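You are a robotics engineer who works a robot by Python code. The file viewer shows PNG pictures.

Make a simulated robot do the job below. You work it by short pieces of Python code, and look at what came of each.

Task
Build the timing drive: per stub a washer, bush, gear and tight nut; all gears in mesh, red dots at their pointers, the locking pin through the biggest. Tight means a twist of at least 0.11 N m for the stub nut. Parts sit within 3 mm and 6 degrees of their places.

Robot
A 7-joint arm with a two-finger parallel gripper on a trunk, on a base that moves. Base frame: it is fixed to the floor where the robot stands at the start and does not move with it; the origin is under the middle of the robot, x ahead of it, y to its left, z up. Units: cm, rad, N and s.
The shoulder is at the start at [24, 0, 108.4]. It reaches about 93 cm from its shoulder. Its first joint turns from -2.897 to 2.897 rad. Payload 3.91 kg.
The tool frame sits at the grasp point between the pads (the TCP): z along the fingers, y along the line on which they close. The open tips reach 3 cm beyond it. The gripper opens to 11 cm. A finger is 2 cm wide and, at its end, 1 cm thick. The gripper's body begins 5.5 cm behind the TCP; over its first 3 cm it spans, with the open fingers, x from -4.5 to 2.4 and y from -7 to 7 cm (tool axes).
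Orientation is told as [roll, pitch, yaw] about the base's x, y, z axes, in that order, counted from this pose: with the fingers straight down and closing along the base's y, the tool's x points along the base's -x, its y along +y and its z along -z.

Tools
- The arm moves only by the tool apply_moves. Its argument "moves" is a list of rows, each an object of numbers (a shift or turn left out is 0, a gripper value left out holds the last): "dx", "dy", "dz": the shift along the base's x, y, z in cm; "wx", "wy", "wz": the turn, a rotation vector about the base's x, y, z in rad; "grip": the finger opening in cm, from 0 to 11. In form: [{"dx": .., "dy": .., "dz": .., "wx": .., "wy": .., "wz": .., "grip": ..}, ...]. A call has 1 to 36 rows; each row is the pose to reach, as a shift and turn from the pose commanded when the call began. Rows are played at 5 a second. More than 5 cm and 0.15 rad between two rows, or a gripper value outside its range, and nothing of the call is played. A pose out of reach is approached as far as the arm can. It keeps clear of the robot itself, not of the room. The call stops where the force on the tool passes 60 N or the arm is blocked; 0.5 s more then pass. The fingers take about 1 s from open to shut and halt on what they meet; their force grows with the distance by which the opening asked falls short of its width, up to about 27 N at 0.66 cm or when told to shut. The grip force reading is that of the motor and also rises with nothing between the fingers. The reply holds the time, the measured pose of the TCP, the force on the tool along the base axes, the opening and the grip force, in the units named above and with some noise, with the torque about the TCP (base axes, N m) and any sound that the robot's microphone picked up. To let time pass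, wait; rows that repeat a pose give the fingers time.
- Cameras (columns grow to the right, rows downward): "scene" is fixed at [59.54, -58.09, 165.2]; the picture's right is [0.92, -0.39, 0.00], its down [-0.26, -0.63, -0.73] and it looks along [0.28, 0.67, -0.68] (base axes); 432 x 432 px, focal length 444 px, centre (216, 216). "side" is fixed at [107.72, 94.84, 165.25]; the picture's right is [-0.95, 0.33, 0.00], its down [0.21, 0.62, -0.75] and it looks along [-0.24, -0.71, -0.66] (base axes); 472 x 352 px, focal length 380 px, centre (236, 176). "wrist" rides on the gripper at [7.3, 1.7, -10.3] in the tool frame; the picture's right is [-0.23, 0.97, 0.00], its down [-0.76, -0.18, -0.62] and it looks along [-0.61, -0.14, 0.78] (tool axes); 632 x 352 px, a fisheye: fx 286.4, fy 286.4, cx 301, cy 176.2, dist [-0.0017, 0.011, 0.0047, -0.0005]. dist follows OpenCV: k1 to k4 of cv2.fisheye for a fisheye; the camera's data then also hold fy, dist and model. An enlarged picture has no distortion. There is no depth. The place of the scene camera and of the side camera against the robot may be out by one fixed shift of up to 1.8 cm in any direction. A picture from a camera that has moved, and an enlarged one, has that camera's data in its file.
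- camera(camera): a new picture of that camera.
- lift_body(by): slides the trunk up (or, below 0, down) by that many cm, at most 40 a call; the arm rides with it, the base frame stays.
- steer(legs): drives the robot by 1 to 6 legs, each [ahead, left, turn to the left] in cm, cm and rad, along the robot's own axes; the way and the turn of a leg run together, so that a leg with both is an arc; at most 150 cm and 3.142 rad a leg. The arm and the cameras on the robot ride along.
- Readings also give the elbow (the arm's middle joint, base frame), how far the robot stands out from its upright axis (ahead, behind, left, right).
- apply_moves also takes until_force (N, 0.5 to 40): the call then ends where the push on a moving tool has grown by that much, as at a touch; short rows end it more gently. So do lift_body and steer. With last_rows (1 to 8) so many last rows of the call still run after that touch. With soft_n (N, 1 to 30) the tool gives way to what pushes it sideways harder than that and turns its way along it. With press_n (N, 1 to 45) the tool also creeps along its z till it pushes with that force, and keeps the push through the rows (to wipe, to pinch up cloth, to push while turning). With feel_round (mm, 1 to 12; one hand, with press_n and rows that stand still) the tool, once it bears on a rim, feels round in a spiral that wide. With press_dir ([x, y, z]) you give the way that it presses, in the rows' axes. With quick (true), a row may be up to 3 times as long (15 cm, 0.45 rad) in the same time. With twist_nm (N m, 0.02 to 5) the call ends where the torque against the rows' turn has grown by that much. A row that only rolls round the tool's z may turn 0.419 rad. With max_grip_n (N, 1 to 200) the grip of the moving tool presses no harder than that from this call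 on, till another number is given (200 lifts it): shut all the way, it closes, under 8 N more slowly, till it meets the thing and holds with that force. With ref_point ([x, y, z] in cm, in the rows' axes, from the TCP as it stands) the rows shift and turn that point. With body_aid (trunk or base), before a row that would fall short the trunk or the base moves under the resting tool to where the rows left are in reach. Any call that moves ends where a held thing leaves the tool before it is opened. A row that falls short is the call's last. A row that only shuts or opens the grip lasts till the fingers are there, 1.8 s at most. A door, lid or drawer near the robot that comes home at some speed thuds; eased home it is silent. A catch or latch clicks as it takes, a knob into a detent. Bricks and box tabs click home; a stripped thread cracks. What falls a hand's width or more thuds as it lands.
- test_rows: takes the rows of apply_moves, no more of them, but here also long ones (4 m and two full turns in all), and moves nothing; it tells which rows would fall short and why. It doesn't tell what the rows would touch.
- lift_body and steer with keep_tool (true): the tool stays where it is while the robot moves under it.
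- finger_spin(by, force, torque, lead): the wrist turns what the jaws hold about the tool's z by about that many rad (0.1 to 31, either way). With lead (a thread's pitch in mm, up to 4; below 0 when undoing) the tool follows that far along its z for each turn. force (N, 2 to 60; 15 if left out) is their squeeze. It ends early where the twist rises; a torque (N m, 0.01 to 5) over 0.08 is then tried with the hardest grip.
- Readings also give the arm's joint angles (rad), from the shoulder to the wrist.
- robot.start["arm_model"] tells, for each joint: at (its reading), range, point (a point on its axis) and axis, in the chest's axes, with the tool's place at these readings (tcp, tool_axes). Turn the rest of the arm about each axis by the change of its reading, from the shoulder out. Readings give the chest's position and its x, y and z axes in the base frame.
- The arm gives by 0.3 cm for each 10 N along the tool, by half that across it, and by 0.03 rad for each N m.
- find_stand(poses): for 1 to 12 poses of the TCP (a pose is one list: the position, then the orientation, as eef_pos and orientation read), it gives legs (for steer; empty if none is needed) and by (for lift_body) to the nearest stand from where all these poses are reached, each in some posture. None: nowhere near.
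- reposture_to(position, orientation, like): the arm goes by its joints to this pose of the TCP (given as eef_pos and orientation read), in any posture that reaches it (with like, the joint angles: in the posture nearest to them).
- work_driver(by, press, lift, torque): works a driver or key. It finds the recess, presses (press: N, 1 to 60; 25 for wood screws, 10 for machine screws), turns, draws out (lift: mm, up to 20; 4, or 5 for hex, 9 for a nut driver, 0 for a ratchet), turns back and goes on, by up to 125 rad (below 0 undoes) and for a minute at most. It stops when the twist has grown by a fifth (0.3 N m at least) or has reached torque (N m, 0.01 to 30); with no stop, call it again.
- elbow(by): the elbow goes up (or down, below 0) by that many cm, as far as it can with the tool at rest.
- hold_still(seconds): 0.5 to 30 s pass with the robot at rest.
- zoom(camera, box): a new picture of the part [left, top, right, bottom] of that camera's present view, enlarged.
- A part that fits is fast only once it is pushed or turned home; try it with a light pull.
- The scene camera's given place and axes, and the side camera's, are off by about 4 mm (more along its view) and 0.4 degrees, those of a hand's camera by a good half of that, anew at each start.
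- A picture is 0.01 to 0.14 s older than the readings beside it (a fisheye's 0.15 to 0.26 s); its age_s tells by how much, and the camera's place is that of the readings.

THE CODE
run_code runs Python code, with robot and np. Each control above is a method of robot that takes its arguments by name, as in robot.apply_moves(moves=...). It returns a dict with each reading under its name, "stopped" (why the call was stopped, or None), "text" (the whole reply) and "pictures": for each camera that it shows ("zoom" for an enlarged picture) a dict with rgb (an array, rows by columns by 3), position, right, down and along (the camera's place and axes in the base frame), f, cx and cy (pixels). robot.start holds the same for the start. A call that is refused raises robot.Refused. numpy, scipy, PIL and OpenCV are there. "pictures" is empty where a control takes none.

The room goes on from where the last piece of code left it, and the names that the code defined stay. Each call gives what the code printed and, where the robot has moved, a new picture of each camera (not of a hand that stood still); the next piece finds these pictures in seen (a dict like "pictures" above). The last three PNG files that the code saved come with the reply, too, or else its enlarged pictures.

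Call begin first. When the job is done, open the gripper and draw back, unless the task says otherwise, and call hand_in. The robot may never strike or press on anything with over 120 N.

Request:
begin()

```text
The code runs in /workdir/runs/start0.
time_s: 0.0
eef_pos: [45.08, -22.01, 116.07]
orientation: [0.0, -0.001, 0.0]
ft_force: [-0.5, 0.1, 0.4]
ft_torque: [0.02, -0.02, 0.03]
finger_gap: 11.02
gripper_force: 0.1
joint angles: [-0.429, 1.977, 0.922, 2.115, 0.864, 1.845, 1.216]
elbow: [54.47, 10.82, 124.63]
trunk travel left (down, up): [-59.9, 8.3]
robot x, y, heading: [0.26, -0.09, -0.005]
stands out: [62.1, 34.0, 34.0, 34.0]
chest position: [14.06, 0.03, 108.49]
chest axes: [[1.0, 0.0, 0.0], [0.0, 1.0, 0.0], [0.0, 0.0, 1.0]]
at 0 s; pictures: scene, wrist, side
```

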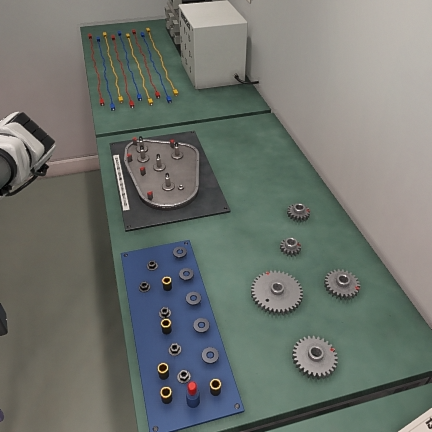

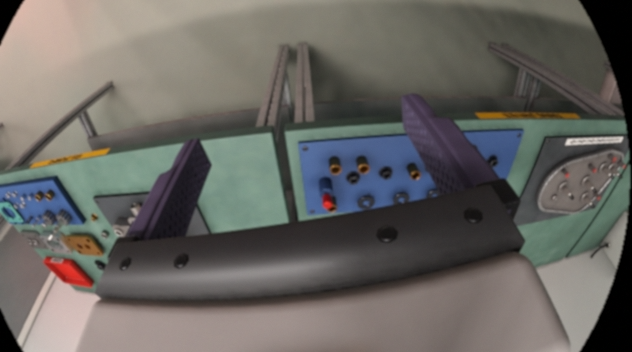

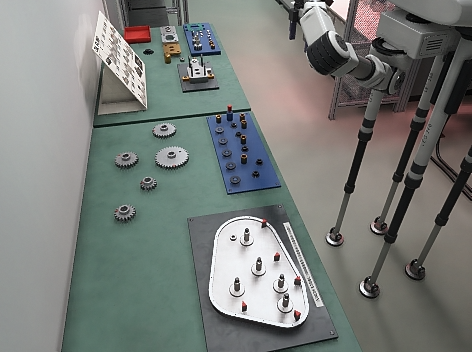

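```python
print(robot.start.keys())
for k,v in robot.start.items():
    if k!='pictures': print(k, v)
for k,v in robot.start['pictures'].items():
    print(k, {a:b for a,b in v.items() if a!='rgb'})
r=robot.zoom(camera='scene', box=[100,120,240,240])
r=robot.zoom(camera='side', box=[185,200,345,352])
r=robot.zoom(camera='scene', box=[100,230,300,432])
```

```text
dict_keys(['stopped', 'text', 'time_s', 'eef_pos', 'orientation', 'ft_force', 'ft_torque', 'finger_gap', 'gripper_force', 'joint angles', 'elbow', 'trunk travel left (down, up)', 'robot x, y, heading', 'stands out', 'chest position', 'chest axes', 'pictures', 'arm_model'])
stopped None
text time_s: 0.0
eef_pos: [45.08, -22.01, 116.07]
orientation: [0.0, -0.001, 0.0]
ft_force: [-0.5, 0.1, 0.4]
ft_torque: [0.02, -0.02, 0.03]
finger_gap: 11.02
gripper_force: 0.1
joint angles: [-0.429, 1.977, 0.922, 2.115, 0.864, 1.845, 1.216]
elbow: [54.47, 10.82, 124.63]
trunk travel left (down, up): [-59.9, 8.3]
robot x, y, heading: [0.26, -0.09, -0.005]
stands out: [62.1, 34.0, 34.0, 34.0]
chest position: [14.06, 0.03, 108.49]
chest axes: [[1.0, 0.0, 0.0], [0.0, 1.0, 0.0], [0.0, 0.0, 1.0]]
time_s 0.0
eef_pos [45.08, -22.01, 116.07]
orientation [0.0, -0.001, 0.0]
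ft_force [-0.5, 0.1, 0.4]
ft_torque [0.02, -0.02, 0.03]
finger_gap 11.02
gripper_force 0.1
joint angles [-0.429, 1.977, 0.922, 2.115, 0.864, 1.845, 1.216]
elbow [54.47, 10.82, 124.63]
trunk travel left (down, up) [-59.9, 8.3]
robot x, y, heading [0.26, -0.09, -0.005]
stands out [62.1, 34.0, 34.0, 34.0]
chest position [14.06, 0.03, 108.49]
chest axes [[1.0, 0.0, 0.0], [0.0, 1.0, 0.0], [0.0, 0.0, 1.0]]
arm_model {'at': [-0.42953, 1.97728, 0.92223, 2.11464, 0.86376, 1.84394, 1.21702], 'range': [[-2.86234, 2.86234], [-1.15192, 2.16421], [-2.56563, 2.56563], [0.03491, 2.56563], [-2.86234, 2.86234], [-2.00713, 2.00713], [-3.00197, 3.00197]], 'point': [[10.0, 0.0, 10.0], [10.0, 0.0, 0.0], [19.02, 4.13, 4.27], [40.47, 10.86, 16.19], [39.35, 0.11, 21.51], [31.18, -22.0, 28.12], [31.17, -22.0, 21.12]], 'axis': [[0.0, 0.0, -1.0], [0.4164, -0.9092, 0.0], [0.8351, 0.3825, 0.3954], [0.538, -0.418, -0.732], [-0.334, -0.903, 0.2702], [0.9379, -0.3469, -0.0001], [-0.0002, -0.0003, -1.0]], 'slides': [False, False, False, False, False, False, False], 'tcp': [31.17, -22.0, 7.62], 'tool_axes': [[-1.0, 0.0005, 0.0002], [0.0005, 1.0, -0.0003], [-0.0002, -0.0003, -1.0]]}
scene {'position': array([ 59.54, -58.09, 165.2 ]), 'right': array([ 0.9219, -0.3875,  0.    ]), 'down': array([-0.2647, -0.6297, -0.7303]), 'along': array([ 0.283 ,  0.6732, -0.6831]), 'f': 444.1, 'cx': 216.0, 'cy': 216.0, 'age_s': 0.133}
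wrist {'position': array([ 37.94, -20.24, 126.31]), 'right': array([ 2.281e-01,  9.736e-01, -5.000e-04]), 'down': array([ 0.7608, -0.1779,  0.6241]), 'along': array([ 0.6075, -0.1427, -0.7813]), 'f': 286.4, 'cx': 301.0, 'cy': 176.2, 'fy': 286.4, 'dist': array([-0.0017,  0.011 ,  0.0047, -0.0005]), 'model': 'fisheye', 'age_s': 0.241}
side {'position': array([107.72,  94.84, 165.25]), 'right': array([-0.9455,  0.3256,  0.    ]), 'down': array([ 0.2146,  0.6232, -0.7521]), 'along': array([-0.2448, -0.7111, -0.6591]), 'f': 379.7, 'cx': 236.0, 'cy': 176.0, 'age_s': 0.126}
at 0 s; pictures: 002_zoom.png, 003_zoom.png, 004_zoom.png
```

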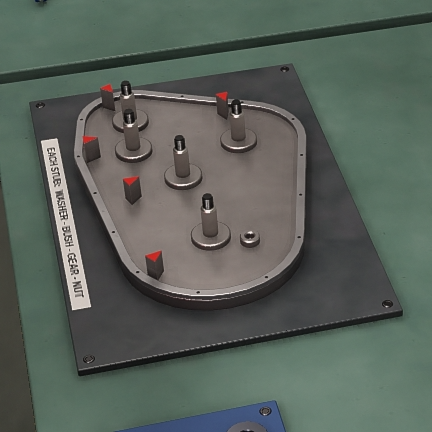

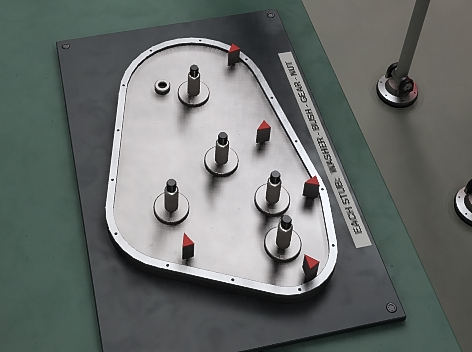

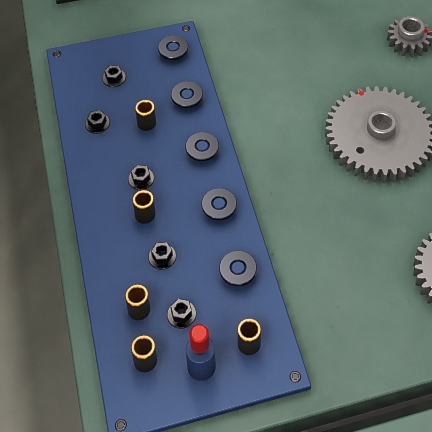

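```python
import cv2, json, os, time
from PIL import Image
from scipy.spatial.transform import Rotation as Rot
np.set_printoptions(precision=3, suppress=True, linewidth=150)
def save(img,name,scale=1):
    if scale!=1: img=cv2.resize(img,None,fx=scale,fy=scale,interpolation=cv2.INTER_CUBIC)
    Image.fromarray(img).save(name)
def ray(p,u,v):
    if p.get('model')=='fisheye':
        K=np.array([[p['f'],0,p['cx']],[0,p['fy'],p['cy']],[0,0,1.]])
        x,y=cv2.fisheye.undistortPoints(np.array([[[u,v]]],float),K,np.array(p['dist'],float))[0,0]
    else:
        x=(u-p['cx'])/p['f']; y=(v-p['cy'])/p['f']
    d=p['along']+x*p['right']+y*p['down']
    return np.array(p['position'],float), d/np.linalg.norm(d)
def onz(p,u,v,z):
    o,d=ray(p,u,v); return o+d*(z-o[2])/d[2]
def tri(obs):
    A=np.zeros((3,3));b=np.zeros(3);rs=[]
    for p,u,v in obs:
        o,d=ray(p,u,v);M=np.eye(3)-np.outer(d,d);A+=M;b+=M@o;rs.append((M,o))
    x=np.linalg.solve(A,b)
    return x,[round(float(np.linalg.norm(M@(x-o))),3) for M,o in rs]
def proj(p,X):
    X=np.asarray(X,float); d=X-p['position']
    c=np.stack([d@p['right'],d@p['down'],d@p['along']],-1)
    if p.get('model')=='fisheye':
        r=np.hypot(c[...,0],c[...,1]);th=np.arctan2(r,c[...,2]);k=p['dist']
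        td=th*(1+k[0]*th**2+k[1]*th**4+k[2]*th**6+k[3]*th**8)
        s=td/np.maximum(r,1e-9)
        return np.stack([p['cx']+p['f']*c[...,0]*s,p['cy']+p['fy']*c[...,1]*s],-1)
    return np.stack([p['cx']+p['f']*c[...,0]/c[...,2],p['cy']+p['f']*c[...,1]/c[...,2]],-1)
def zoom(cam,box):
    return robot.zoom(camera=cam,box=[int(b) for b in box])['pictures']['zoom']
z1=zoom('scene',[240,190,370,320]); z2=zoom('scene',[245,265,365,385]); z3=zoom('side',[100,110,200,230])
for z in (z1,z2,z3): print({a:b for a,b in z.items() if a!='rgb'}, z['rgb'].shape)
S=robot.start['pictures']
print(tri([(S['scene'],278,287),(S['side'],172,155)]))
print(tri([(S['scene'],168,185.5),(S['side'],246,228)]))
print(tri([(S['scene'],192,386),(S['side'],229.5,106)]))
print(tri([(S['scene'],237,405),(S['side'],209,119)]))
```

```text
{'position': array([ 59.54, -58.09, 165.2 ]), 'right': array([ 0.922, -0.388,  0.   ]), 'down': array([-0.265, -0.63 , -0.73 ]), 'along': array([ 0.283,  0.673, -0.683]), 'f': 1475.7, 'cx': -79.8, 'cy': 86.4, 'age_s': 0.133} (432, 432, 3)
{'position': array([ 59.54, -58.09, 165.2 ]), 'right': array([ 0.922, -0.388,  0.   ]), 'down': array([-0.265, -0.63 , -0.73 ]), 'along': array([ 0.283,  0.673, -0.683]), 'f': 1598.6, 'cx': -104.4, 'cy': -176.4, 'age_s': 0.133} (432, 432, 3)
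{'position': array([107.72,  94.84, 165.25]), 'right': array([-0.946,  0.326,  0.   ]), 'down': array([ 0.215,  0.623, -0.752]), 'along': array([-0.245, -0.711, -0.659]), 'f': 1113.7, 'cx': 488.3, 'cy': 193.6, 'age_s': 0.126} (352, 472, 3)
(array([95.554, -7.159, 86.675]), [0.242, 0.242])
(array([83.74 , 33.136, 89.071]), [0.043, 0.043])
(array([ 69.64 , -23.306,  91.311]), [0.021, 0.021])
(array([ 76.847, -26.858,  84.943]), [0.032, 0.032])
at 0 s; pictures: 005_zoom.png, 006_zoom.png, 007_zoom.png
```

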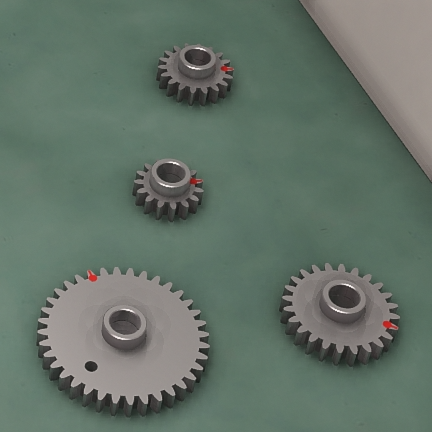

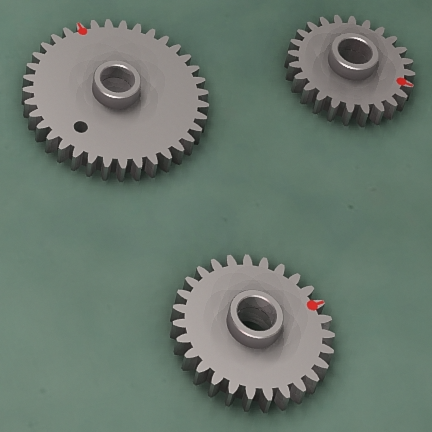

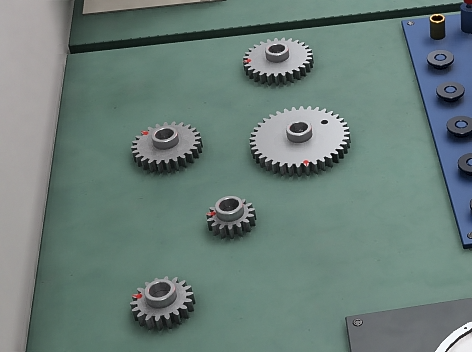

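```python
sc,sd=S['scene'],S['side']
for n,a,b in [('g big',(278,287),(172,153.5)),('g2',(316.5,351.5),(164,128)),('g3',(343.5,279),(125.5,157)),('g4',(291.5,242),(147.5,181.5)),('g5',(299.5,207.5),(124,209.5)),
   ('stubA',(167.5,184.5),(251,224)),('plate c1',(225.5,218),(193,219)),('plate c2',(129,236.5),(277,206))]:
    print(n,tri([(sc,*a),(sd,*b)]))
for n,a in [('edge1',(97,137)),('edge2',(135,425)),('back1',(272,112)),('back2',(430,345)),('tray1',(121,254)),('tray2',(189,240)),('tray3',(244,411))]:
    print(n,onz(sc,*a,84.5))
print(robot.find_stand(poses=[[110,-15,87,0,0,0],[66,-24,87,0,0,0],[85,50,88,0,0,0],[70,-24,100,0,0,0],[108,12,100,0,0,0]]))
```

```text
g big (array([95.412, -7.423, 87.073]), [0.201, 0.201])
g2 (array([ 94.97 , -23.956,  86.66 ]), [0.182, 0.182])
g3 (array([110.288, -10.962,  86.759]), [0.102, 0.102])
g4 (array([105.306,   3.593,  86.719]), [0.094, 0.094])
g5 (array([113.487,  13.574,  86.896]), [0.043, 0.043])
stubA (array([82.899, 32.807, 89.93 ]), [0.667, 0.667])
plate c1 (array([95.322, 20.567, 83.662]), [0.038, 0.038])
plate c2 (array([70.014, 23.708, 83.659]), [0.235, 0.235])
edge1 [71.656 71.606 84.5  ]
edge2 [ 58.776 -22.917  84.5  ]
back1 [132.228  63.541  84.5  ]
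back2 [118.165 -30.726  84.5  ]
tray1 [66.374 17.915 84.5  ]
tray2 [83.289 15.927 84.5  ]
tray3 [ 77.621 -28.16   84.5  ]
{'stopped': None, 'text': 'legs: [[37.5, 7.5, 0.0]]\nby: 0.0', 'legs': [[37.5, 7.5, 0.0]], 'by': 0.0, 'pictures': {}}
at 0 s; pictures: scene, wrist, side
```

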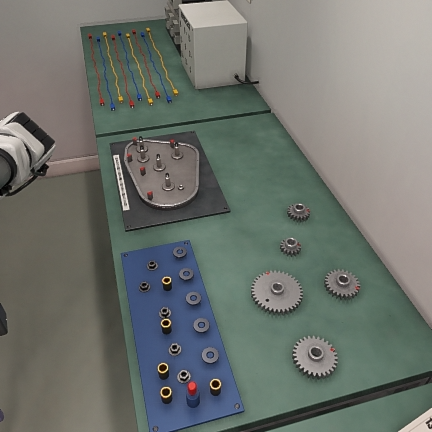

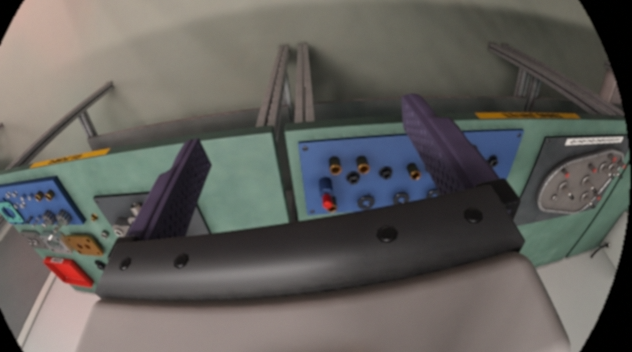

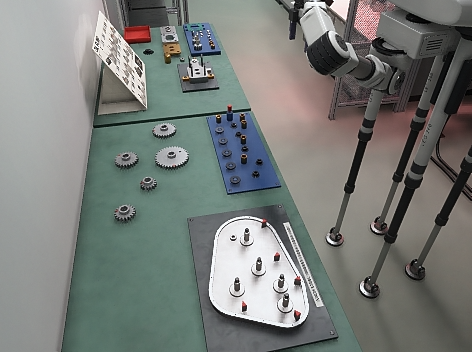

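```python
r=robot.steer(legs=[[24,8,0]])
print(r['text'])
```

```text
time_s: 2.1
eef_pos: [69.21, -14.15, 115.96]
orientation: [0.001, -0.001, -0.007]
ft_force: [0.4, 0.7, 0.0]
ft_torque: [-0.02, -0.01, 0.0]
finger_gap: 11.02
gripper_force: 0.0
joint angles: [-0.429, 1.977, 0.922, 2.115, 0.864, 1.845, 1.216]
elbow: [78.9, 18.79, 124.59]
trunk travel left (down, up): [-59.9, 8.3]
robot x, y, heading: [23.92, 8.44, -0.003]
stands out: [62.1, 34.0, 34.0, 34.0]
chest position: [38.22, 8.0, 108.31]
chest axes: [[1.0, -0.006, -0.0004], [0.006, 1.0, -0.0001], [0.0004, 0.0001, 1.0]]
at 2 s; pictures: scene, wrist, side
```

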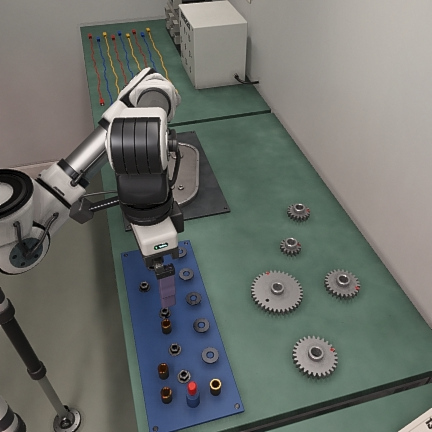

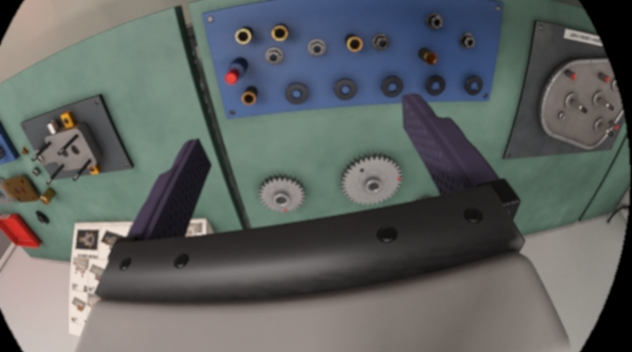

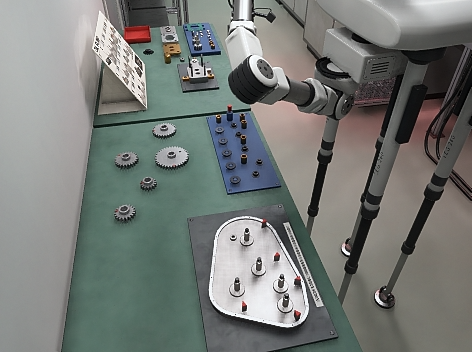

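```python
R0=np.diag([-1.,1,-1])
def Rof(o): return Rot.from_euler('xyz',o).as_matrix()@R0
last=r
L=[]
for i in range(8):
    r=robot.hold_still(seconds=0.5); L.append(list(r['eef_pos'])+list(r['orientation'])+list(r['ft_force'])+list(r['ft_torque'])+[r['finger_gap']])
L=np.array(L);print(L);print(L.mean(0),L.std(0))
print(r['text'])
for i in range(4):
    p=robot.camera(camera='wrist'); print(p.keys() if i==0 else '', p['pictures']['wrist']['position'],p['pictures']['wrist']['along'])
P=L.mean(0)[:3]
def tst(pts):
    rows=[dict(dx=x-P[0],dy=y-P[1],dz=z-P[2],wz=w) for x,y,z,w in pts]
    print(robot.test_rows(moves=rows)['text'])
tst([(68,-22,88,0),(70,12,88,0),(80,12,86,0),(82,50,92,0),(92,45,92,0),(113.5,13.6,87,0),(110,-11,87,0),(95,-24,87,0)])
```

```text
[[ 69.22  -14.15  115.98    0.001  -0.001  -0.007   0.5     0.8     0.1     0.01    0.     -0.04   11.02 ]
 [ 69.22  -14.15  115.98    0.001  -0.001  -0.007   0.6     0.4    -0.2     0.01    0.06    0.04   11.02 ]
 [ 69.22  -14.15  115.98    0.001  -0.001  -0.007  -0.2     0.2     0.7    -0.02   -0.03   -0.02   11.02 ]
 [ 69.22  -14.15  115.98    0.001  -0.001  -0.007   0.4    -0.7     0.2     0.      0.01   -0.01   11.02 ]
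 [ 69.22  -14.15  115.98    0.001  -0.001  -0.007   0.8     0.      0.1     0.01    0.      0.06   11.02 ]
 [ 69.22  -14.15  115.98    0.001  -0.001  -0.007   0.7     1.1     0.2    -0.01   -0.01   -0.01   11.02 ]
 [ 69.22  -14.15  115.98    0.001  -0.001  -0.007  -0.7     0.6    -0.7     0.02    0.01   -0.03   11.02 ]
 [ 69.22  -14.15  115.98    0.001  -0.001  -0.007   1.1     0.5    -0.1     0.      0.01   -0.01   11.02 ]]
[ 69.22  -14.15  115.98    0.001  -0.001  -0.007   0.4     0.363   0.038   0.003   0.006  -0.003  11.02 ] [0.    0.    0.    0.    0.    0.    0.543 0.512 0.374 0.012 0.024 0.032 0.   ]
time_s: 6.2
eef_pos: [69.22, -14.15, 115.98]
orientation: [0.001, -0.001, -0.007]
ft_force: [1.1, 0.5, -0.1]
mean force: [0.06, -0.12, 0.33]
ft_torque: [0.0, 0.01, -0.01]
finger_gap: 11.02
gripper_force: 0.2
joint angles: [-0.429, 1.977, 0.922, 2.115, 0.864, 1.845, 1.216]
elbow: [78.9, 18.79, 124.59]
trunk travel left (down, up): [-59.9, 8.3]
robot x, y, heading: [23.97, 8.46, -0.003]
stands out: [62.1, 34.0, 34.0, 34.0]
chest position: [38.23, 8.0, 108.32]
chest axes: [[1.0, -0.006, 0.0], [0.006, 1.0, 0.0], [0.0, 0.0, 1.0]]
dict_keys(['stopped', 'text', 'taken', 'pictures']) [ 62.06 -12.42 126.34] [ 0.607 -0.148 -0.78 ]
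 [ 62.06 -12.42 126.34] [ 0.607 -0.148 -0.78 ]
 [ 62.06 -12.42 126.34] [ 0.607 -0.148 -0.78 ]
 [ 62.06 -12.42 126.34] [ 0.607 -0.148 -0.78 ]
would fall short: row 2, 3, 4, 5 (row 2: joint 4 at its end (1 is at the shoulder); short by 22.0 cm and 0.0 rad; another posture of the arm reaches the last pose; with body_aid the robot looks for a place from which the rows are in reach)
at 6 s; pictures: scene, wrist, side
```

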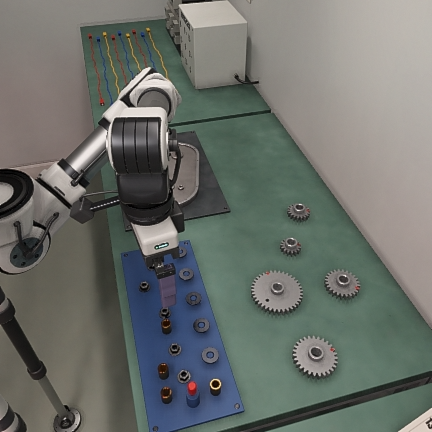

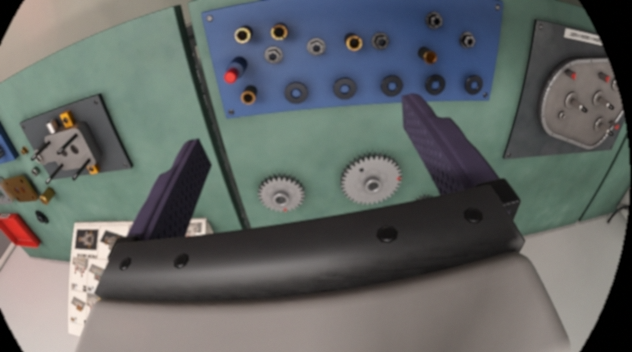

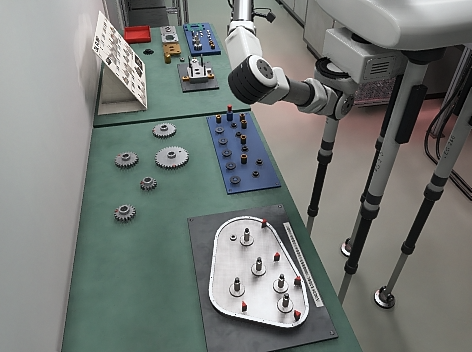

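```python
AM=robot.start['arm_model']
def fk(q):
    T=np.eye(4);pts=[]
    for i in range(7):
        a=np.array(AM['axis'][i],float);a/=np.linalg.norm(a);p=np.array(AM['point'][i],float)
        pts.append((T@np.r_[p,1])[:3])
        Rm=Rot.from_rotvec(a*(q[i]-AM['at'][i])).as_matrix()
        Ti=np.eye(4);Ti[:3,:3]=Rm;Ti[:3,3]=p-Rm@p
        T=T@Ti
    return (T@np.r_[AM['tcp'],1])[:3],T[:3,:3]@np.array(AM['tool_axes']).T,np.array(pts)
for q4 in [0.035,0.3,0.6,1,1.5,2,2.3,2.566]:
    q=list(AM['at']);q[3]=q4
    t,Rm,pts=fk(q);print(q4,np.linalg.norm(pts[5]-pts[1]))
def tst(pts):
    r=robot.hold_still(seconds=0.5);P=np.array(r['eef_pos']);y0=r['orientation'][2]
    rows=[dict(dx=x-P[0],dy=y-P[1],dz=z-P[2],wz=w-y0) for x,y,z,w in pts]
    print(robot.test_rows(moves=rows)['text'])
tst([(85,-20,100,0),(95,-24,87,0),(110,-11,87,0),(113.5,13.6,87,0),(92,45,92,0),(80,50,92,0),(80,33,92,0)])
```

```text
0.035 72.11233648658083
0.3 72.24583566026399
0.6 70.86929731163552
1 66.56865071818454
1.5 57.49112827226773
2 44.83908601436557
2.3 35.85147040736132
2.566 27.20219408652906
would fall short: row 5, 6, 7 (row 5: joint 7 at its end (1 is at the shoulder); short by 4.1 cm and 0.0 rad; another posture of the arm reaches the last pose; with body_aid the robot looks for a place from which the rows are in reach)
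at 7 s; pictures: scene, wrist, side
```

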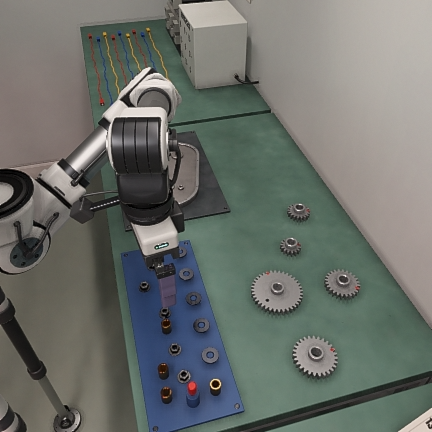

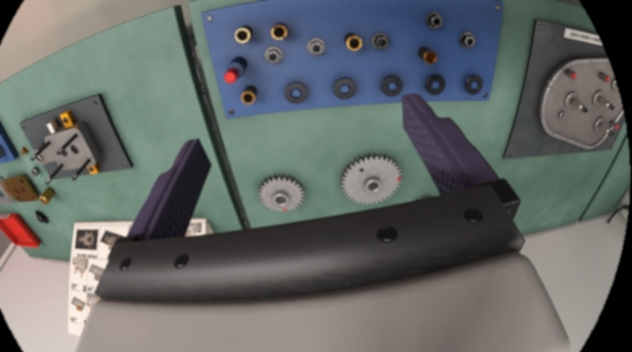

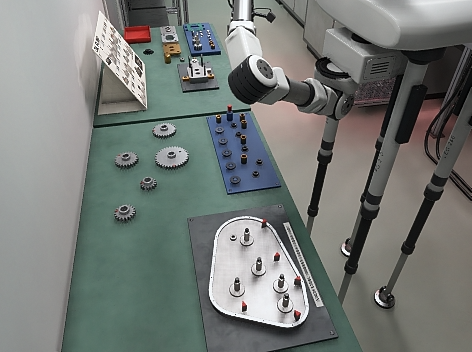

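```python
r=robot.steer(legs=[[-11,4,0]])
st={'r':r}
def rd():
    r=robot.hold_still(seconds=0.5); st['r']=r; return r
def pose(r=None):
    r=r or st['r']; return np.array(r['eef_pos'],float),Rof(r['orientation'])
def brief(r,tag=''):
    print(tag,'pos',r['eef_pos'],'ori',r['orientation'],'F',r['ft_force'],r.get('mean force',''),'T',r['ft_torque'],'gap',r['finger_gap'],'gf',r['gripper_force'],'stop',r['stopped'])
def mv(rows,**k):
    r=robot.apply_moves(moves=rows,**k); st['r']=r; return r
def row(d,w=(0,0,0),grip=None):
    x=dict(dx=float(d[0]),dy=float(d[1]),dz=float(d[2]),wx=float(w[0]),wy=float(w[1]),wz=float(w[2]))
    if grip is not None: x['grip']=float(grip)
    return x
def goto(p,yaw=None,grip=None,step=3.0,astep=0.12,rp=(0,0),settle=2,**k):
    """straight line to p with tool at roll/pitch rp and yaw (yaw difference is NOT wrapped by more than pi)"""
    P,Rm=pose()
    if yaw is None: yaw=st['r']['orientation'][2]
    Rt=Rof([rp[0],rp[1],yaw]); w=Rot.from_matrix(Rt@Rm.T).as_rotvec(); d=np.array(p,float)-P
    n=int(max(1,np.ceil(np.linalg.norm(d)/step),np.ceil(np.linalg.norm(w)/astep)))
    if n+settle>36:
        h=(36-settle)/n*0.95
        m=36-settle
        r=mv([row(d*h*(i+1)/m,w*h*(i+1)/m,grip) for i in range(m)],**k)
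        if r['stopped']: return r
        return goto(p,yaw,grip,step,astep,rp,settle,**k)
    rows=[row(d*(i+1)/n,w*(i+1)/n,grip) for i in range(n)]+[row(d,w,grip)]*settle
    r=mv(rows,**k)
    if r['stopped']: print('STOP',r['text'])
    return r
r=goto([70,-14,104],0.8); brief(r); print(r['text'])
r=goto([72,-14,98],np.pi/2); brief(r); print(r['text'])
z=zoom('wrist',[200,30,420,200]); print({a:b for a,b in z.items() if a!='rgb'}, z['rgb'].shape)
```

```text
pos [70.2, -13.99, 103.88] ori [0.001, 0.002, 0.804] F [-0.8, 1.0, 0.0] [0.23, -0.56, 0.08] T [0.02, -0.02, -0.01] gap 11.02 gf 0.1 stop None
time_s: 10.2
eef_pos: [70.2, -13.99, 103.88]
orientation: [0.001, 0.002, 0.804]
ft_force: [-0.8, 1.0, 0.0]
mean force: [0.23, -0.56, 0.08]
ft_torque: [0.02, -0.02, -0.01]
finger_gap: 11.02
gripper_force: 0.1
joint angles: [-0.407, 1.908, 1.346, 2.002, 1.169, 1.623, 0.686]
elbow: [69.94, 21.91, 121.21]
joints allow a turn about the tool's z of: [2.443, -3.665]
trunk travel left (down, up): [-59.9, 8.3]
robot x, y, heading: [13.53, 12.47, -0.007]
stands out: [64.5, 34.0, 34.0, 34.0]
chest position: [27.63, 12.23, 108.35]
chest axes: [[1.0, -0.006, 0.0002], [0.006, 1.0, -0.0001], [-0.0002, 0.0001, 1.0]]
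 pos [71.91, -13.96, 97.98] ori [-0.004, 0.0, 1.571] F [1.0, 0.2, -0.5] [0.31, -0.47, -0.41] T [0.0, 0.03, 0.01] gap 11.02 gf 0.1 stop None
time_s: 12.2
eef_pos: [71.91, -13.96, 97.98]
orientation: [-0.004, 0.0, 1.571]
ft_force: [1.0, 0.2, -0.5]
mean force: [0.31, -0.47, -0.41]
ft_torque: [0.0, 0.03, 0.01]
finger_gap: 11.02
gripper_force: 0.1
joint angles: [-0.405, 1.881, 1.487, 2.019, 1.257, 1.511, -0.054]
elbow: [70.44, 22.16, 119.83]
joints allow a turn about the tool's z of: [3.142, -2.967]
trunk travel left (down, up): [-59.9, 8.3]
robot x, y, heading: [13.53, 12.47, -0.007]
stands out: [65.5, 34.0, 34.0, 36.0]
chest position: [27.64, 12.23, 108.35]
chest axes: [[1.0, -0.006, 0.0001], [0.006, 1.0, 0.0], [-0.0001, 0.0001, 1.0]]
{'position': array([ 70.2 , -21.5 , 108.41]), 'right': array([-0.973,  0.23 , -0.002]), 'down': array([0.178, 0.761, 0.624]), 'along': array([ 0.145,  0.606, -0.782]), 'f': 708.0, 'cx': 287.1, 'cy': 496.3, 'age_s': 0.246} (632, 632, 3)
at 12 s; pictures: scene, wrist, side, 032_zoom.png
```

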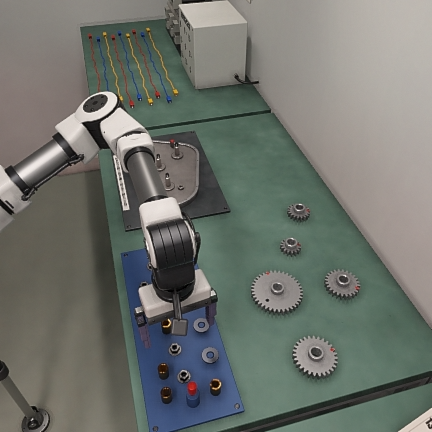

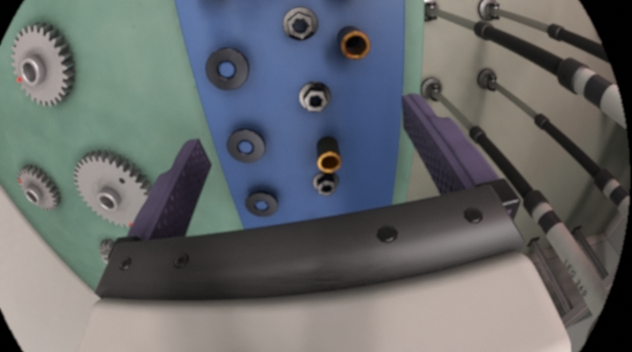

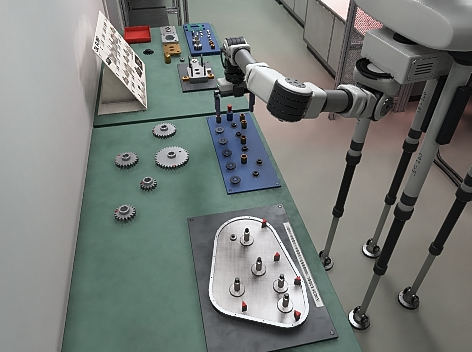

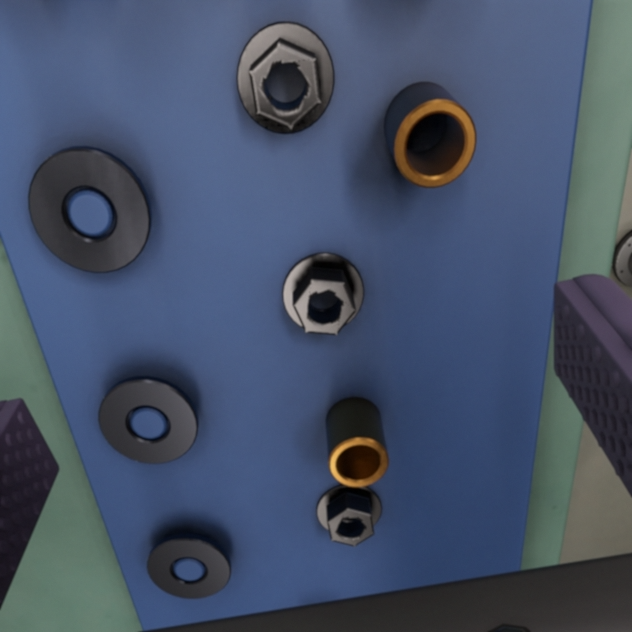

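```python
def rect(p,c,z,half,n=600):
    """top-down picture: columns = +x, rows = -y  (map view)"""
    s=np.linspace(-half,half,n)
    X,Y=np.meshgrid(c[0]+s,c[1]-s)
    uv=proj(p,np.stack([X,Y,np.full_like(X,z)],-1)).astype(np.float32)
    return cv2.remap(p['rgb'],uv[...,0],uv[...,1],cv2.INTER_CUBIC)
def sz(u,v): return (100+u*200/432*1.01-1, 230+v*202/432)
# scene zoom of the start: box [100,230,300,432]
names={'W1':((238,267),(439.5,59)),'W2':((219,203),(450,92)),'W3':((202,145),(463,126)),'W4':((186,93),None),'W5':((173,46),None)}
for n,(a,b) in names.items(): print(n,onz(sc,*sz(*a),84.5))
for n,a in dict(B1=(143.5,346),B2=(137,294),B3=(249,329),B4=(143,199),B5=(145,107)).items(): print(n,onz(sc,*sz(*a),87.2))
for n,a in dict(N1=(181,310),N2=(162,250),N3=(141,172),N4=(96,117),N5=(113,71)).items(): print(n,onz(sc,*sz(*a),85.6))
for n,a in dict(W1=(89,210),W2=(148,422),W3=(189,568)).items(): print(n,onz(z,*a,84.5),onz(z,*a,84.0))
for n,a in dict(B2=(434,142),B4=(358,462)).items(): print(n,onz(z,*a,87.2),onz(z,*a,86.7))
save(rect(z,(72,-10),84.4,11,700),'a.png')
```

```text
W1 [ 76.22  -15.474  84.5  ]
W2 [77.115 -8.344 84.5  ]
W3 [78.041 -1.151 84.5  ]
W4 [78.884  6.032 84.5  ]
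W5 [79.879 13.126 84.5  ]
B1 [ 65.528 -20.582  87.2  ]
B2 [ 66.47  -15.867  87.2  ]
B3 [ 74.323 -22.655  87.2  ]
B4 [69.992 -6.78  87.2  ]
B5 [73.658  3.777 87.2  ]
N1 [ 69.744 -17.969  85.6  ]
N2 [ 70.115 -11.697  85.6  ]
N3 [71.    -2.654 85.6  ]
N4 [68.774  5.773 85.6  ]
N5 [72.272 11.208 85.6  ]
W1 [ 78.186 -16.078  84.5  ] [ 78.353 -15.964  84.   ]
W2 [79.16  -7.907 84.5  ] [79.347 -7.623 84.   ]
W3 [80.109  0.191 84.5  ] [80.316  0.645 84.   ]
B2 [ 67.365 -16.208  87.2  ] [ 67.298 -16.083  86.7  ]
B4 [71.211 -6.028 87.2  ] [71.235 -5.663 86.7  ]
at 12 s; pictures: a.png
```

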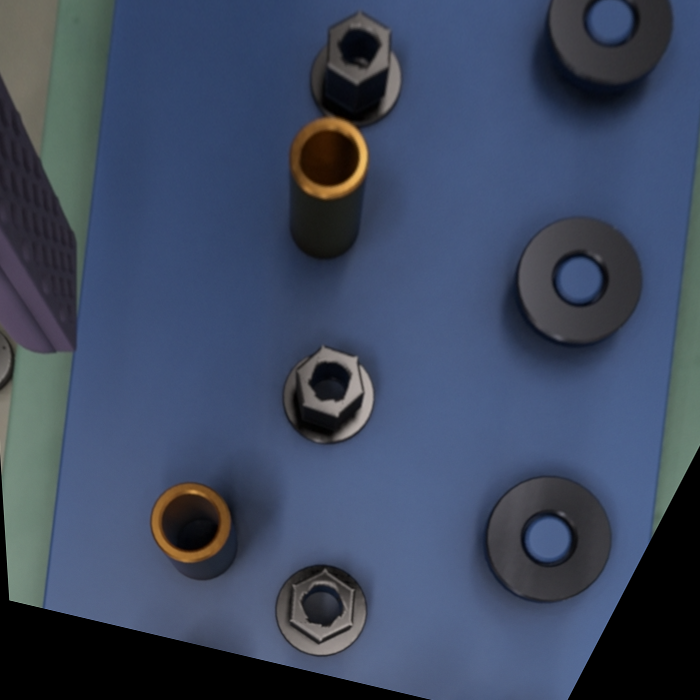

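```python
def snap(boxes=([130,0,482,352],)):
    r=rd()
    out=dict(pos=np.array(r['eef_pos']),ori=np.array(r['orientation']),q=np.array(r['joint angles']),gap=r['finger_gap'],z=[])
    out['full']=robot.camera(camera='wrist')['pictures']['wrist']
    for b in boxes: out['z'].append(zoom('wrist',b))
    return out
V=[]
BX=([190,0,420,230],)
V.append(snap(BX))
for p,yaw in [((73,-8,99),np.pi/2),((74,-10,100),2.3),((73,-11,99),3.1),((74,-12,104),2.0),((76,-11,99),0.8),((76,-11,99),0.0),((75,-12,100),-0.7)]:
    r=goto(p,yaw); brief(r); V.append(snap(BX))
save(np.vstack([np.hstack([cv2.resize(v['z'][0]['rgb'],(400,400)) for v in V[i:i+4]]) for i in (0,4)]),'a.png')
```

```text
pos [73.12, -8.01, 99.09] ori [0.002, -0.002, 1.569] F [0.0, 0.0, 0.4] [0.12, 0.87, 0.0] T [-0.01, -0.02, 0.01] gap 11.02 gf 0.2 stop None
 pos [74.0, -10.02, 100.04] ori [0.001, 0.0, 2.303] F [-0.7, -0.2, 0.0] [0.18, -0.1, -0.11] T [-0.03, 0.01, 0.04] gap 11.02 gf 0.0 stop None
 pos [72.95, -11.04, 98.96] ori [0.002, 0.001, 3.098] F [-0.8, -0.6, -0.5] [0.2, 0.09, -0.09] T [-0.01, 0.01, 0.01] gap 11.02 gf 0.1 stop None
 pos [73.94, -12.08, 104.11] ori [0.001, 0.0, 2.0] F [0.3, -0.1, 0.6] [-0.19, 0.23, 0.28] T [0.0, 0.02, 0.0] gap 11.02 gf 0.0 stop None
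 pos [76.05, -10.91, 99.05] ori [0.003, 0.002, 0.796] F [-0.7, 1.1, -0.1] [-0.06, 0.03, -0.12] T [-0.02, -0.02, -0.01] gap 11.02 gf 0.0 stop None
 pos [75.97, -10.99, 98.95] ori [-0.004, -0.003, 0.0] F [0.8, 0.0, -1.2] [0.16, 0.05, 0.12] T [-0.03, -0.02, -0.02] gap 11.02 gf 0.0 stop None
 pos [75.1, -12.16, 99.91] ori [-0.002, 0.0, -0.705] F [-0.7, 0.2, -0.2] [-0.31, -0.15, -0.01] T [0.02, -0.01, -0.02] gap 11.02 gf 0.0 stop None
at 30 s; pictures: scene, wrist, side, a.png
```

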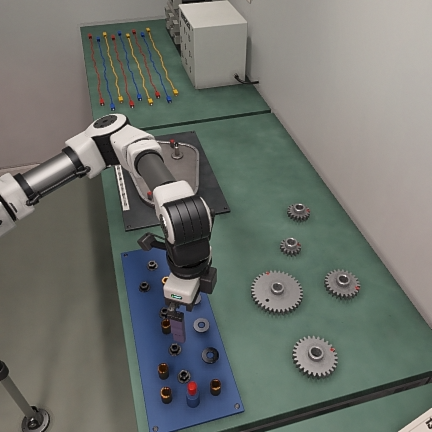

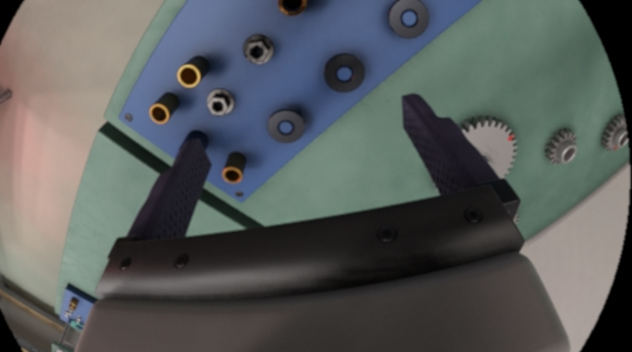

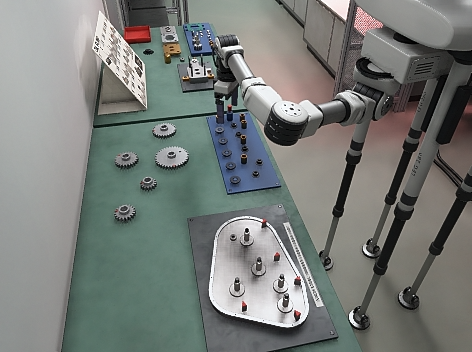

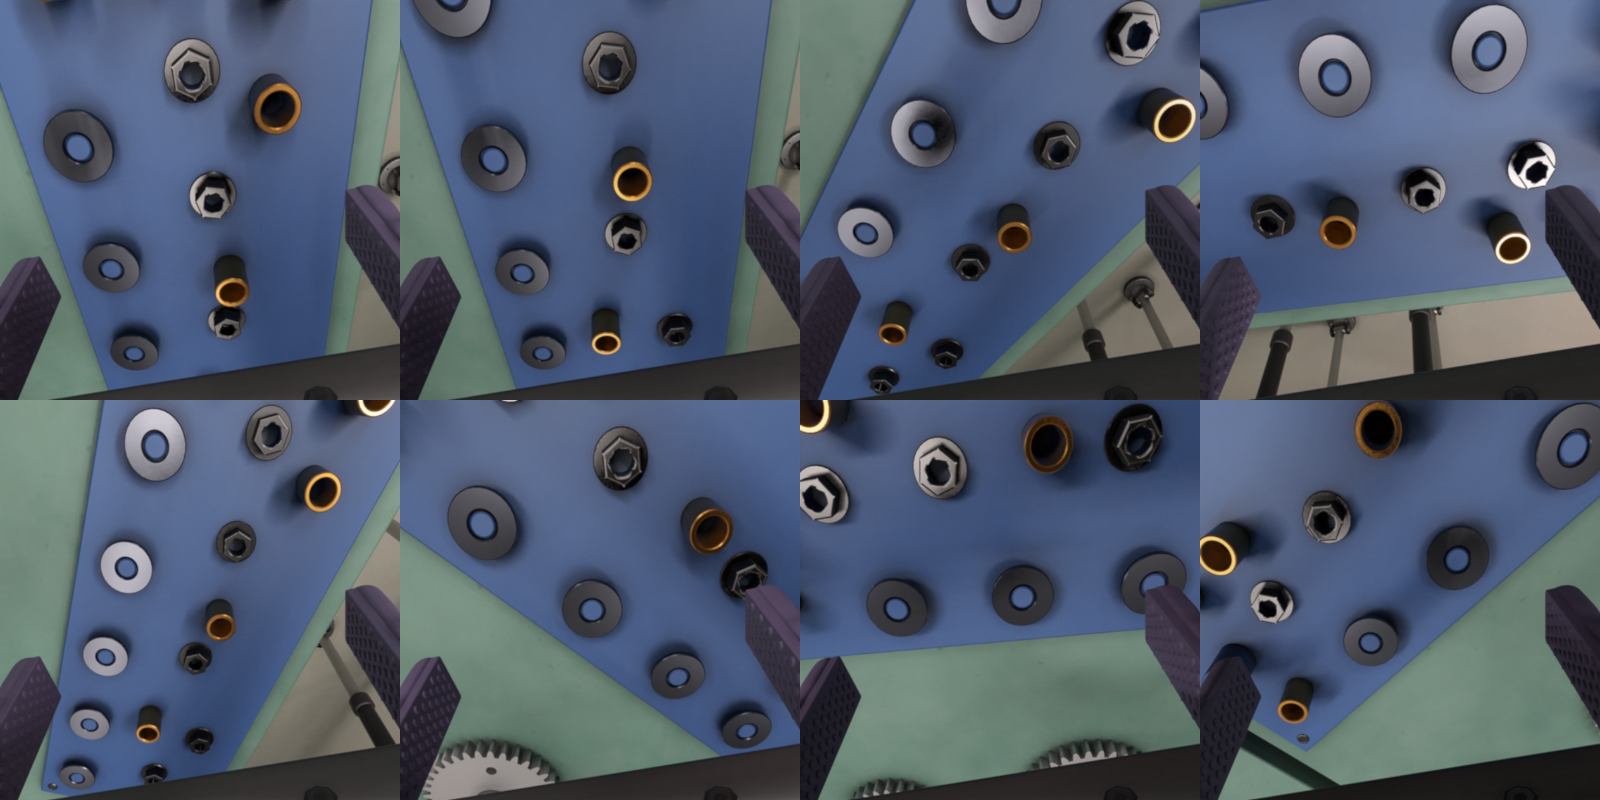

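```python
from scipy.optimize import least_squares
from scipy import ndimage as ndi
obs0={0:dict(W1=(79,146),W2=(111,268),W3=(135,353),B2=(277,109),B4=(231,291)),
1:dict(W2=(93,159),W3=(122,272),W4=(143,353),B4=(233,181),B5=(206,343)),
2:dict(W2=(123,133),W3=(66,232),B2=(374,120),B4=(214,236),B5=(93,333)),
3:dict(W1=(289,49),W2=(134,76),B2=(313,247),B4=(138,231)),
4:dict(W1=(155,45),W2=(126,167),W3=(105,256),W4=(89,324),W5=(77,377),B2=(322,91),B4=(220,226),B5=(148,333)),
5:dict(W1=(82,123),W2=(192,209),W3=(278,276),W4=(346,329),B4=(311,131)),
6:dict(W1=(97,208),W2=(223,196),B4=(248,45)),
7:dict(W1=(171,242),W2=(257,158),B2=(17,154),B4=(179,29),B3=(93,310))}
F={}
for n in ['W1','W2','W3','W4','B2','B4','B5']:
    o=[(V[i]['z'][0],d[n][0]*1.58,d[n][1]*1.58) for i,d in obs0.items() if n in d]
    F[n],e=tri(o);print(n,F[n],e)
tiles=[]
for n in ['W2','B4']:
    tiles.append(np.hstack([rect(V[i]['z'][0],F[n],F[n][2],2.5 if n[0]=='W' else 1.5,200) for i in range(8)]))
save(np.vstack(tiles),'a.png')
```

```text
W1 [ 76.987 -16.838  87.655] [0.084, 0.082, 0.08, 0.143, 0.047, 0.007]
W2 [77.903 -9.781 87.629] [0.129, 0.051, 0.119, 0.108, 0.048, 0.182, 0.033, 0.097]
W3 [78.799 -2.733 87.588] [0.066, 0.035, 0.099, 0.045, 0.183]
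W4 [79.731  4.507 87.313] [0.116, 0.092, 0.203]
B2 [ 67.529 -16.617  89.191] [0.11, 0.1, 0.037, 0.01, 0.077]
B4 [71.07  -7.543 89.11 ] [0.148, 0.07, 0.132, 0.065, 0.028, 0.157, 0.03, 0.063]
B5 [74.66   3.077 89.109] [0.033, 0.029, 0.039]
at 30 s; pictures: a.png
```

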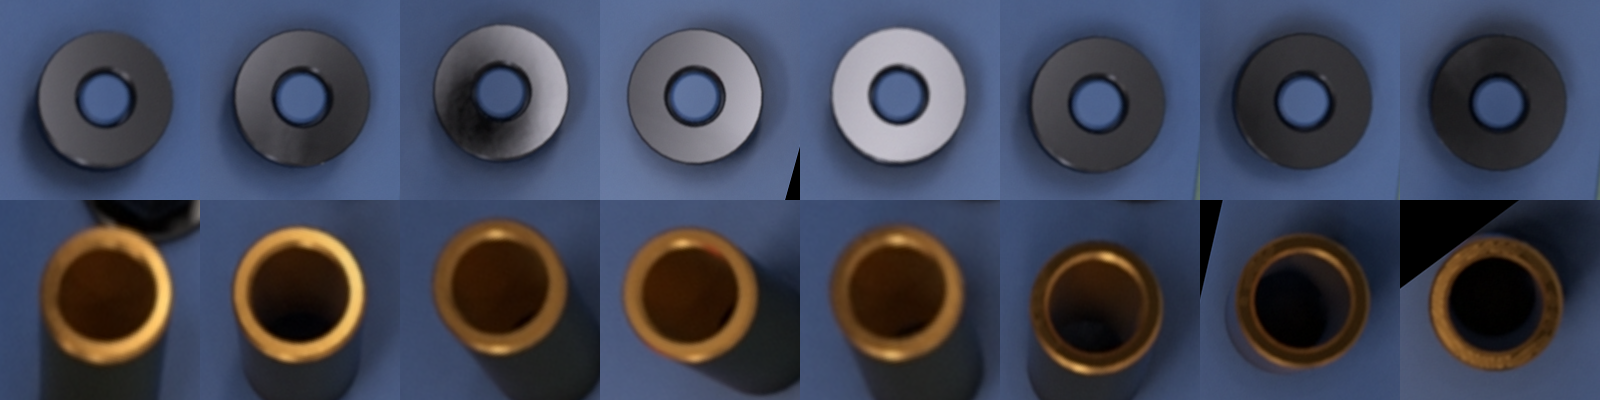

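```python
def samp(p,X,blur=0.8):
    key='_f%.2f'%blur
    if key not in p: p[key]=cv2.GaussianBlur(p['rgb'].astype(np.float32),(0,0),blur)
    uv=proj(p,X).astype(np.float32)
    H,W=p['rgb'].shape[:2]
    ok=(uv[...,0]>1)&(uv[...,0]<W-2)&(uv[...,1]>1)&(uv[...,1]<H-2)
    return cv2.remap(p[key],uv[...,0],uv[...,1],cv2.INTER_LINEAR),ok
def fitc(p,c,z,r,feat,sign,win=0.25,ang=None,fixr=False,iters=3,blur=0.8,ret=False):
    """circle on plane z; edge where feat changes with given sign going outward"""
    c=np.array(c[:2],float);rr=r
    th=np.linspace(0,2*np.pi,120,endpoint=False) if ang is None else np.linspace(ang[0],ang[1],100)
    for it in range(iters):
        w=win*(0.6**it)
        rs=rr+np.linspace(-w,w,61)
        X=np.stack([c[0]+np.outer(np.cos(th),rs),c[1]+np.outer(np.sin(th),rs),np.full((len(th),len(rs)),z)],-1)
        I,ok=samp(p,X,blur);f=feat(I)
        g=ndi.gaussian_filter1d(f,0.012/(rs[1]-rs[0]),axis=1,order=1,mode='nearest')
        g=np.abs(g) if sign==0 else g*sign
        k=g.argmax(1);s=g.max(1);good=ok.all(1)&(k>0)&(k<60)&(s>0.15*np.percentile(s,80))
        if good.sum()<12: return None
        pts=X[np.arange(len(th)),k][good][:,:2]
        if fixr:
            so=least_squares(lambda x:np.linalg.norm(pts-x,axis=1)-r,c,loss='cauchy',f_scale=0.012);c=so.x
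        else:
            so=least_squares(lambda x:np.linalg.norm(pts-x[:2],axis=1)-x[2],np.r_[c,rr],loss='cauchy',f_scale=0.012);c=so.x[:2];rr=so.x[2]
    out=(np.r_[c,z],rr,float(np.median(np.abs(so.fun))),int((np.abs(so.fun)<0.025).sum()))
    return out+(pts,) if ret else out
orange=lambda I:I[...,0]-0.8*I[...,2]
blue=lambda I:(I[...,2]-I[...,0])
gray=lambda I:I.mean(-1)
OB=[]
for i,d in obs0.items():
    p=V[i]['z'][0]
    for n in d:
        if n not in F: continue
        c0=onz(p,d[n][0]*1.58,d[n][1]*1.58,F[n][2])
        o=fitc(p,c0,F[n][2],1.0,orange,-1) if n[0]=='B' else fitc(p,c0,F[n][2],0.62,blue,-1,win=0.2)
        if o is None: continue
        print(i,n,o[0],round(o[1],3),round(o[2],3),o[3])
        if o[3]>70: OB.append((i,n,proj(p,o[0])))
def corr(p,x):
    B=np.stack([p['right'],p['down'],p['along']],1)
    U,_,Vt=np.linalg.svd(B);B=U@Vt
    q={k:v for k,v in p.items()};q['position']=p['position']+B@x[:3]
    B2=B@Rot.from_rotvec(x[3:6]).as_matrix();q['right'],q['down'],q['along']=B2.T
    return q
nm=sorted(set(n for _,n,_ in OB))
def res(x):
    o=[]
    cs={i:corr(V[i]['z'][0],x[:6]) for i in range(len(V))}
    for i,n,uv in OB:
        k=nm.index(n);o+=list(proj(cs[i],x[6+3*k:9+3*k])-uv)
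    return np.r_[o,x[:3]/0.3*0.5,x[3:6]/0.005*0.5]
so=least_squares(res,np.r_[np.zeros(6),np.concatenate([F[n] for n in nm])],loss='soft_l1')
print(so.x[:6]*[1,1,1,57.3,57.3,57.3],np.sqrt(np.mean(so.fun[:-6]**2)))
for k,n in enumerate(nm):print(n,so.x[6+3*k:9+3*k])
for (i,n,uv),e in zip(OB,so.fun[:-6].reshape(-1,2)):print(i,n,e)
print(np.sqrt(np.diag(np.linalg.inv(so.jac.T@so.jac)))[:9])
```

```text
0 W1 [ 77.104 -16.815  87.655] 0.626 0.005 120
0 W2 [78.018 -9.769 87.629] 0.635 0.008 114
0 W3 [78.941 -2.685 87.588] 0.639 0.009 112
0 B2 [ 67.599 -16.666  89.191] 0.997 0.006 120
0 B4 [71.161 -7.466 89.11 ] 1.0 0.012 97
1 W2 [77.929 -9.737 87.629] 0.63 0.006 120
1 W3 [78.843 -2.652 87.588] 0.64 0.01 108
1 W4 [79.843  4.673 87.313] 0.648 0.009 97
1 B4 [71.053 -7.452 89.11 ] 0.994 0.006 107
1 B5 [74.689  3.159 89.109] 1.004 0.01 98
2 W2 [77.921 -9.601 87.629] 0.624 0.005 120
2 W3 [78.816 -2.536 87.588] 0.633 0.007 120
2 B2 [ 67.53  -16.506  89.191] 1.0 0.01 120
2 B4 [71.063 -7.348 89.11 ] 1.004 0.006 118
2 B5 [74.678  3.192 89.109] 1.007 0.013 94
3 W1 [ 76.902 -16.721  87.655] 0.622 0.005 120
3 W2 [77.778 -9.705 87.629] 0.623 0.005 120
3 B2 [ 67.435 -16.598  89.191] 1.018 0.012 99
3 B4 [70.925 -7.465 89.11 ] 1.001 0.006 120
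4 W1 [ 76.967 -16.716  87.655] 0.621 0.003 120
4 W2 [77.865 -9.685 87.629] 0.63 0.006 120
4 W3 [78.764 -2.622 87.588] 0.631 0.007 117
4 W4 [79.703  4.674 87.313] 0.641 0.009 109
4 B2 [ 67.475 -16.571  89.191] 0.983 0.006 120
4 B4 [71.02  -7.442 89.11 ] 0.999 0.007 119
4 B5 [74.629  3.138 89.109] 1.001 0.013 84
5 W1 [ 76.943 -16.9    87.655] 0.622 0.005 120
5 W2 [77.829 -9.903 87.629] 0.628 0.005 120
5 W3 [78.725 -2.875 87.588] 0.631 0.008 118
5 W4 [79.733  4.382 87.313] 0.642 0.011 107
5 B4 [71.015 -7.662 89.11 ] 1.008 0.004 119
6 W1 [ 77.099 -16.892  87.655] 0.634 0.007 119
6 W2 [77.989 -9.824 87.629] 0.633 0.007 120
6 B4 [71.109 -7.56  89.11 ] 1.022 0.003 120
7 W1 [ 76.964 -16.9    87.655] 0.635 0.008 117
7 W2 [77.859 -9.86  87.629] 0.625 0.005 120
7 B2 [ 67.447 -16.773  89.191] 0.977 0.006 83
7 B4 [71.022 -7.6   89.11 ] 1.002 0.004 106
[ 0.022  0.035 -0.137  0.159  0.327 -0.482] 1.5400446508932384
B2 [ 67.487 -16.758  89.175]
B4 [70.964 -7.524 89.117]
B5 [74.484  3.205 89.023]
W1 [ 77.033 -16.818  87.643]
W2 [77.865 -9.733 87.631]
W3 [78.703 -2.64  87.593]
W4 [79.459  4.358 87.625]
0 W1 [1.18  0.077]
0 W2 [1.098 0.158]
0 W3 [ 0.99  -0.097]
0 B2 [0.563 0.229]
0 B4 [ 0.636 -0.525]
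1 W2 [0.482 0.552]
1 W3 [ 0.185 -0.092]
1 W4 [ 0.776 -1.26 ]
1 B4 [-0.766  0.215]
1 B5 [ 0.112 -0.485]
2 W2 [ 1.843 -1.101]
2 W3 [ 1.285 -1.076]
2 B2 [ 1.916 -0.812]
2 B4 [ 1.269 -0.605]
2 B5 [0.495 0.02 ]
3 W1 [ 0.202 -0.146]
3 W2 [-0.674 -0.735]
3 B2 [-0.619  0.71 ]
3 B4 [-1.543 -0.524]
4 W1 [-1.714 -0.525]
4 W2 [-1.607  0.118]
4 W3 [-1.591  0.149]
4 W4 [-0.178 -0.246]
4 B2 [-1.6   -0.256]
4 B4 [-1.592  0.746]
4 B5 [-1.447  0.68 ]
5 W1 [0.62  5.101]
5 W2 [0.501 5.073]
5 W3 [0.184 4.713]
5 W4 [0.141 3.264]
5 B4 [0.741 6.239]
6 W1 [-0.739 -1.865]
6 W2 [-1.161 -1.299]
6 B4 [-1.203 -1.019]
7 W1 [-0.494  0.516]
7 W2 [-0.504  0.751]
7 B2 [ 0.691 -0.106]
7 B4 [-0.627  0.313]
[0.099 0.382 0.476 0.003 0.004 0.004 0.036 0.036 0.608]
at 30 s; pictures: none, as the robot has not moved
```

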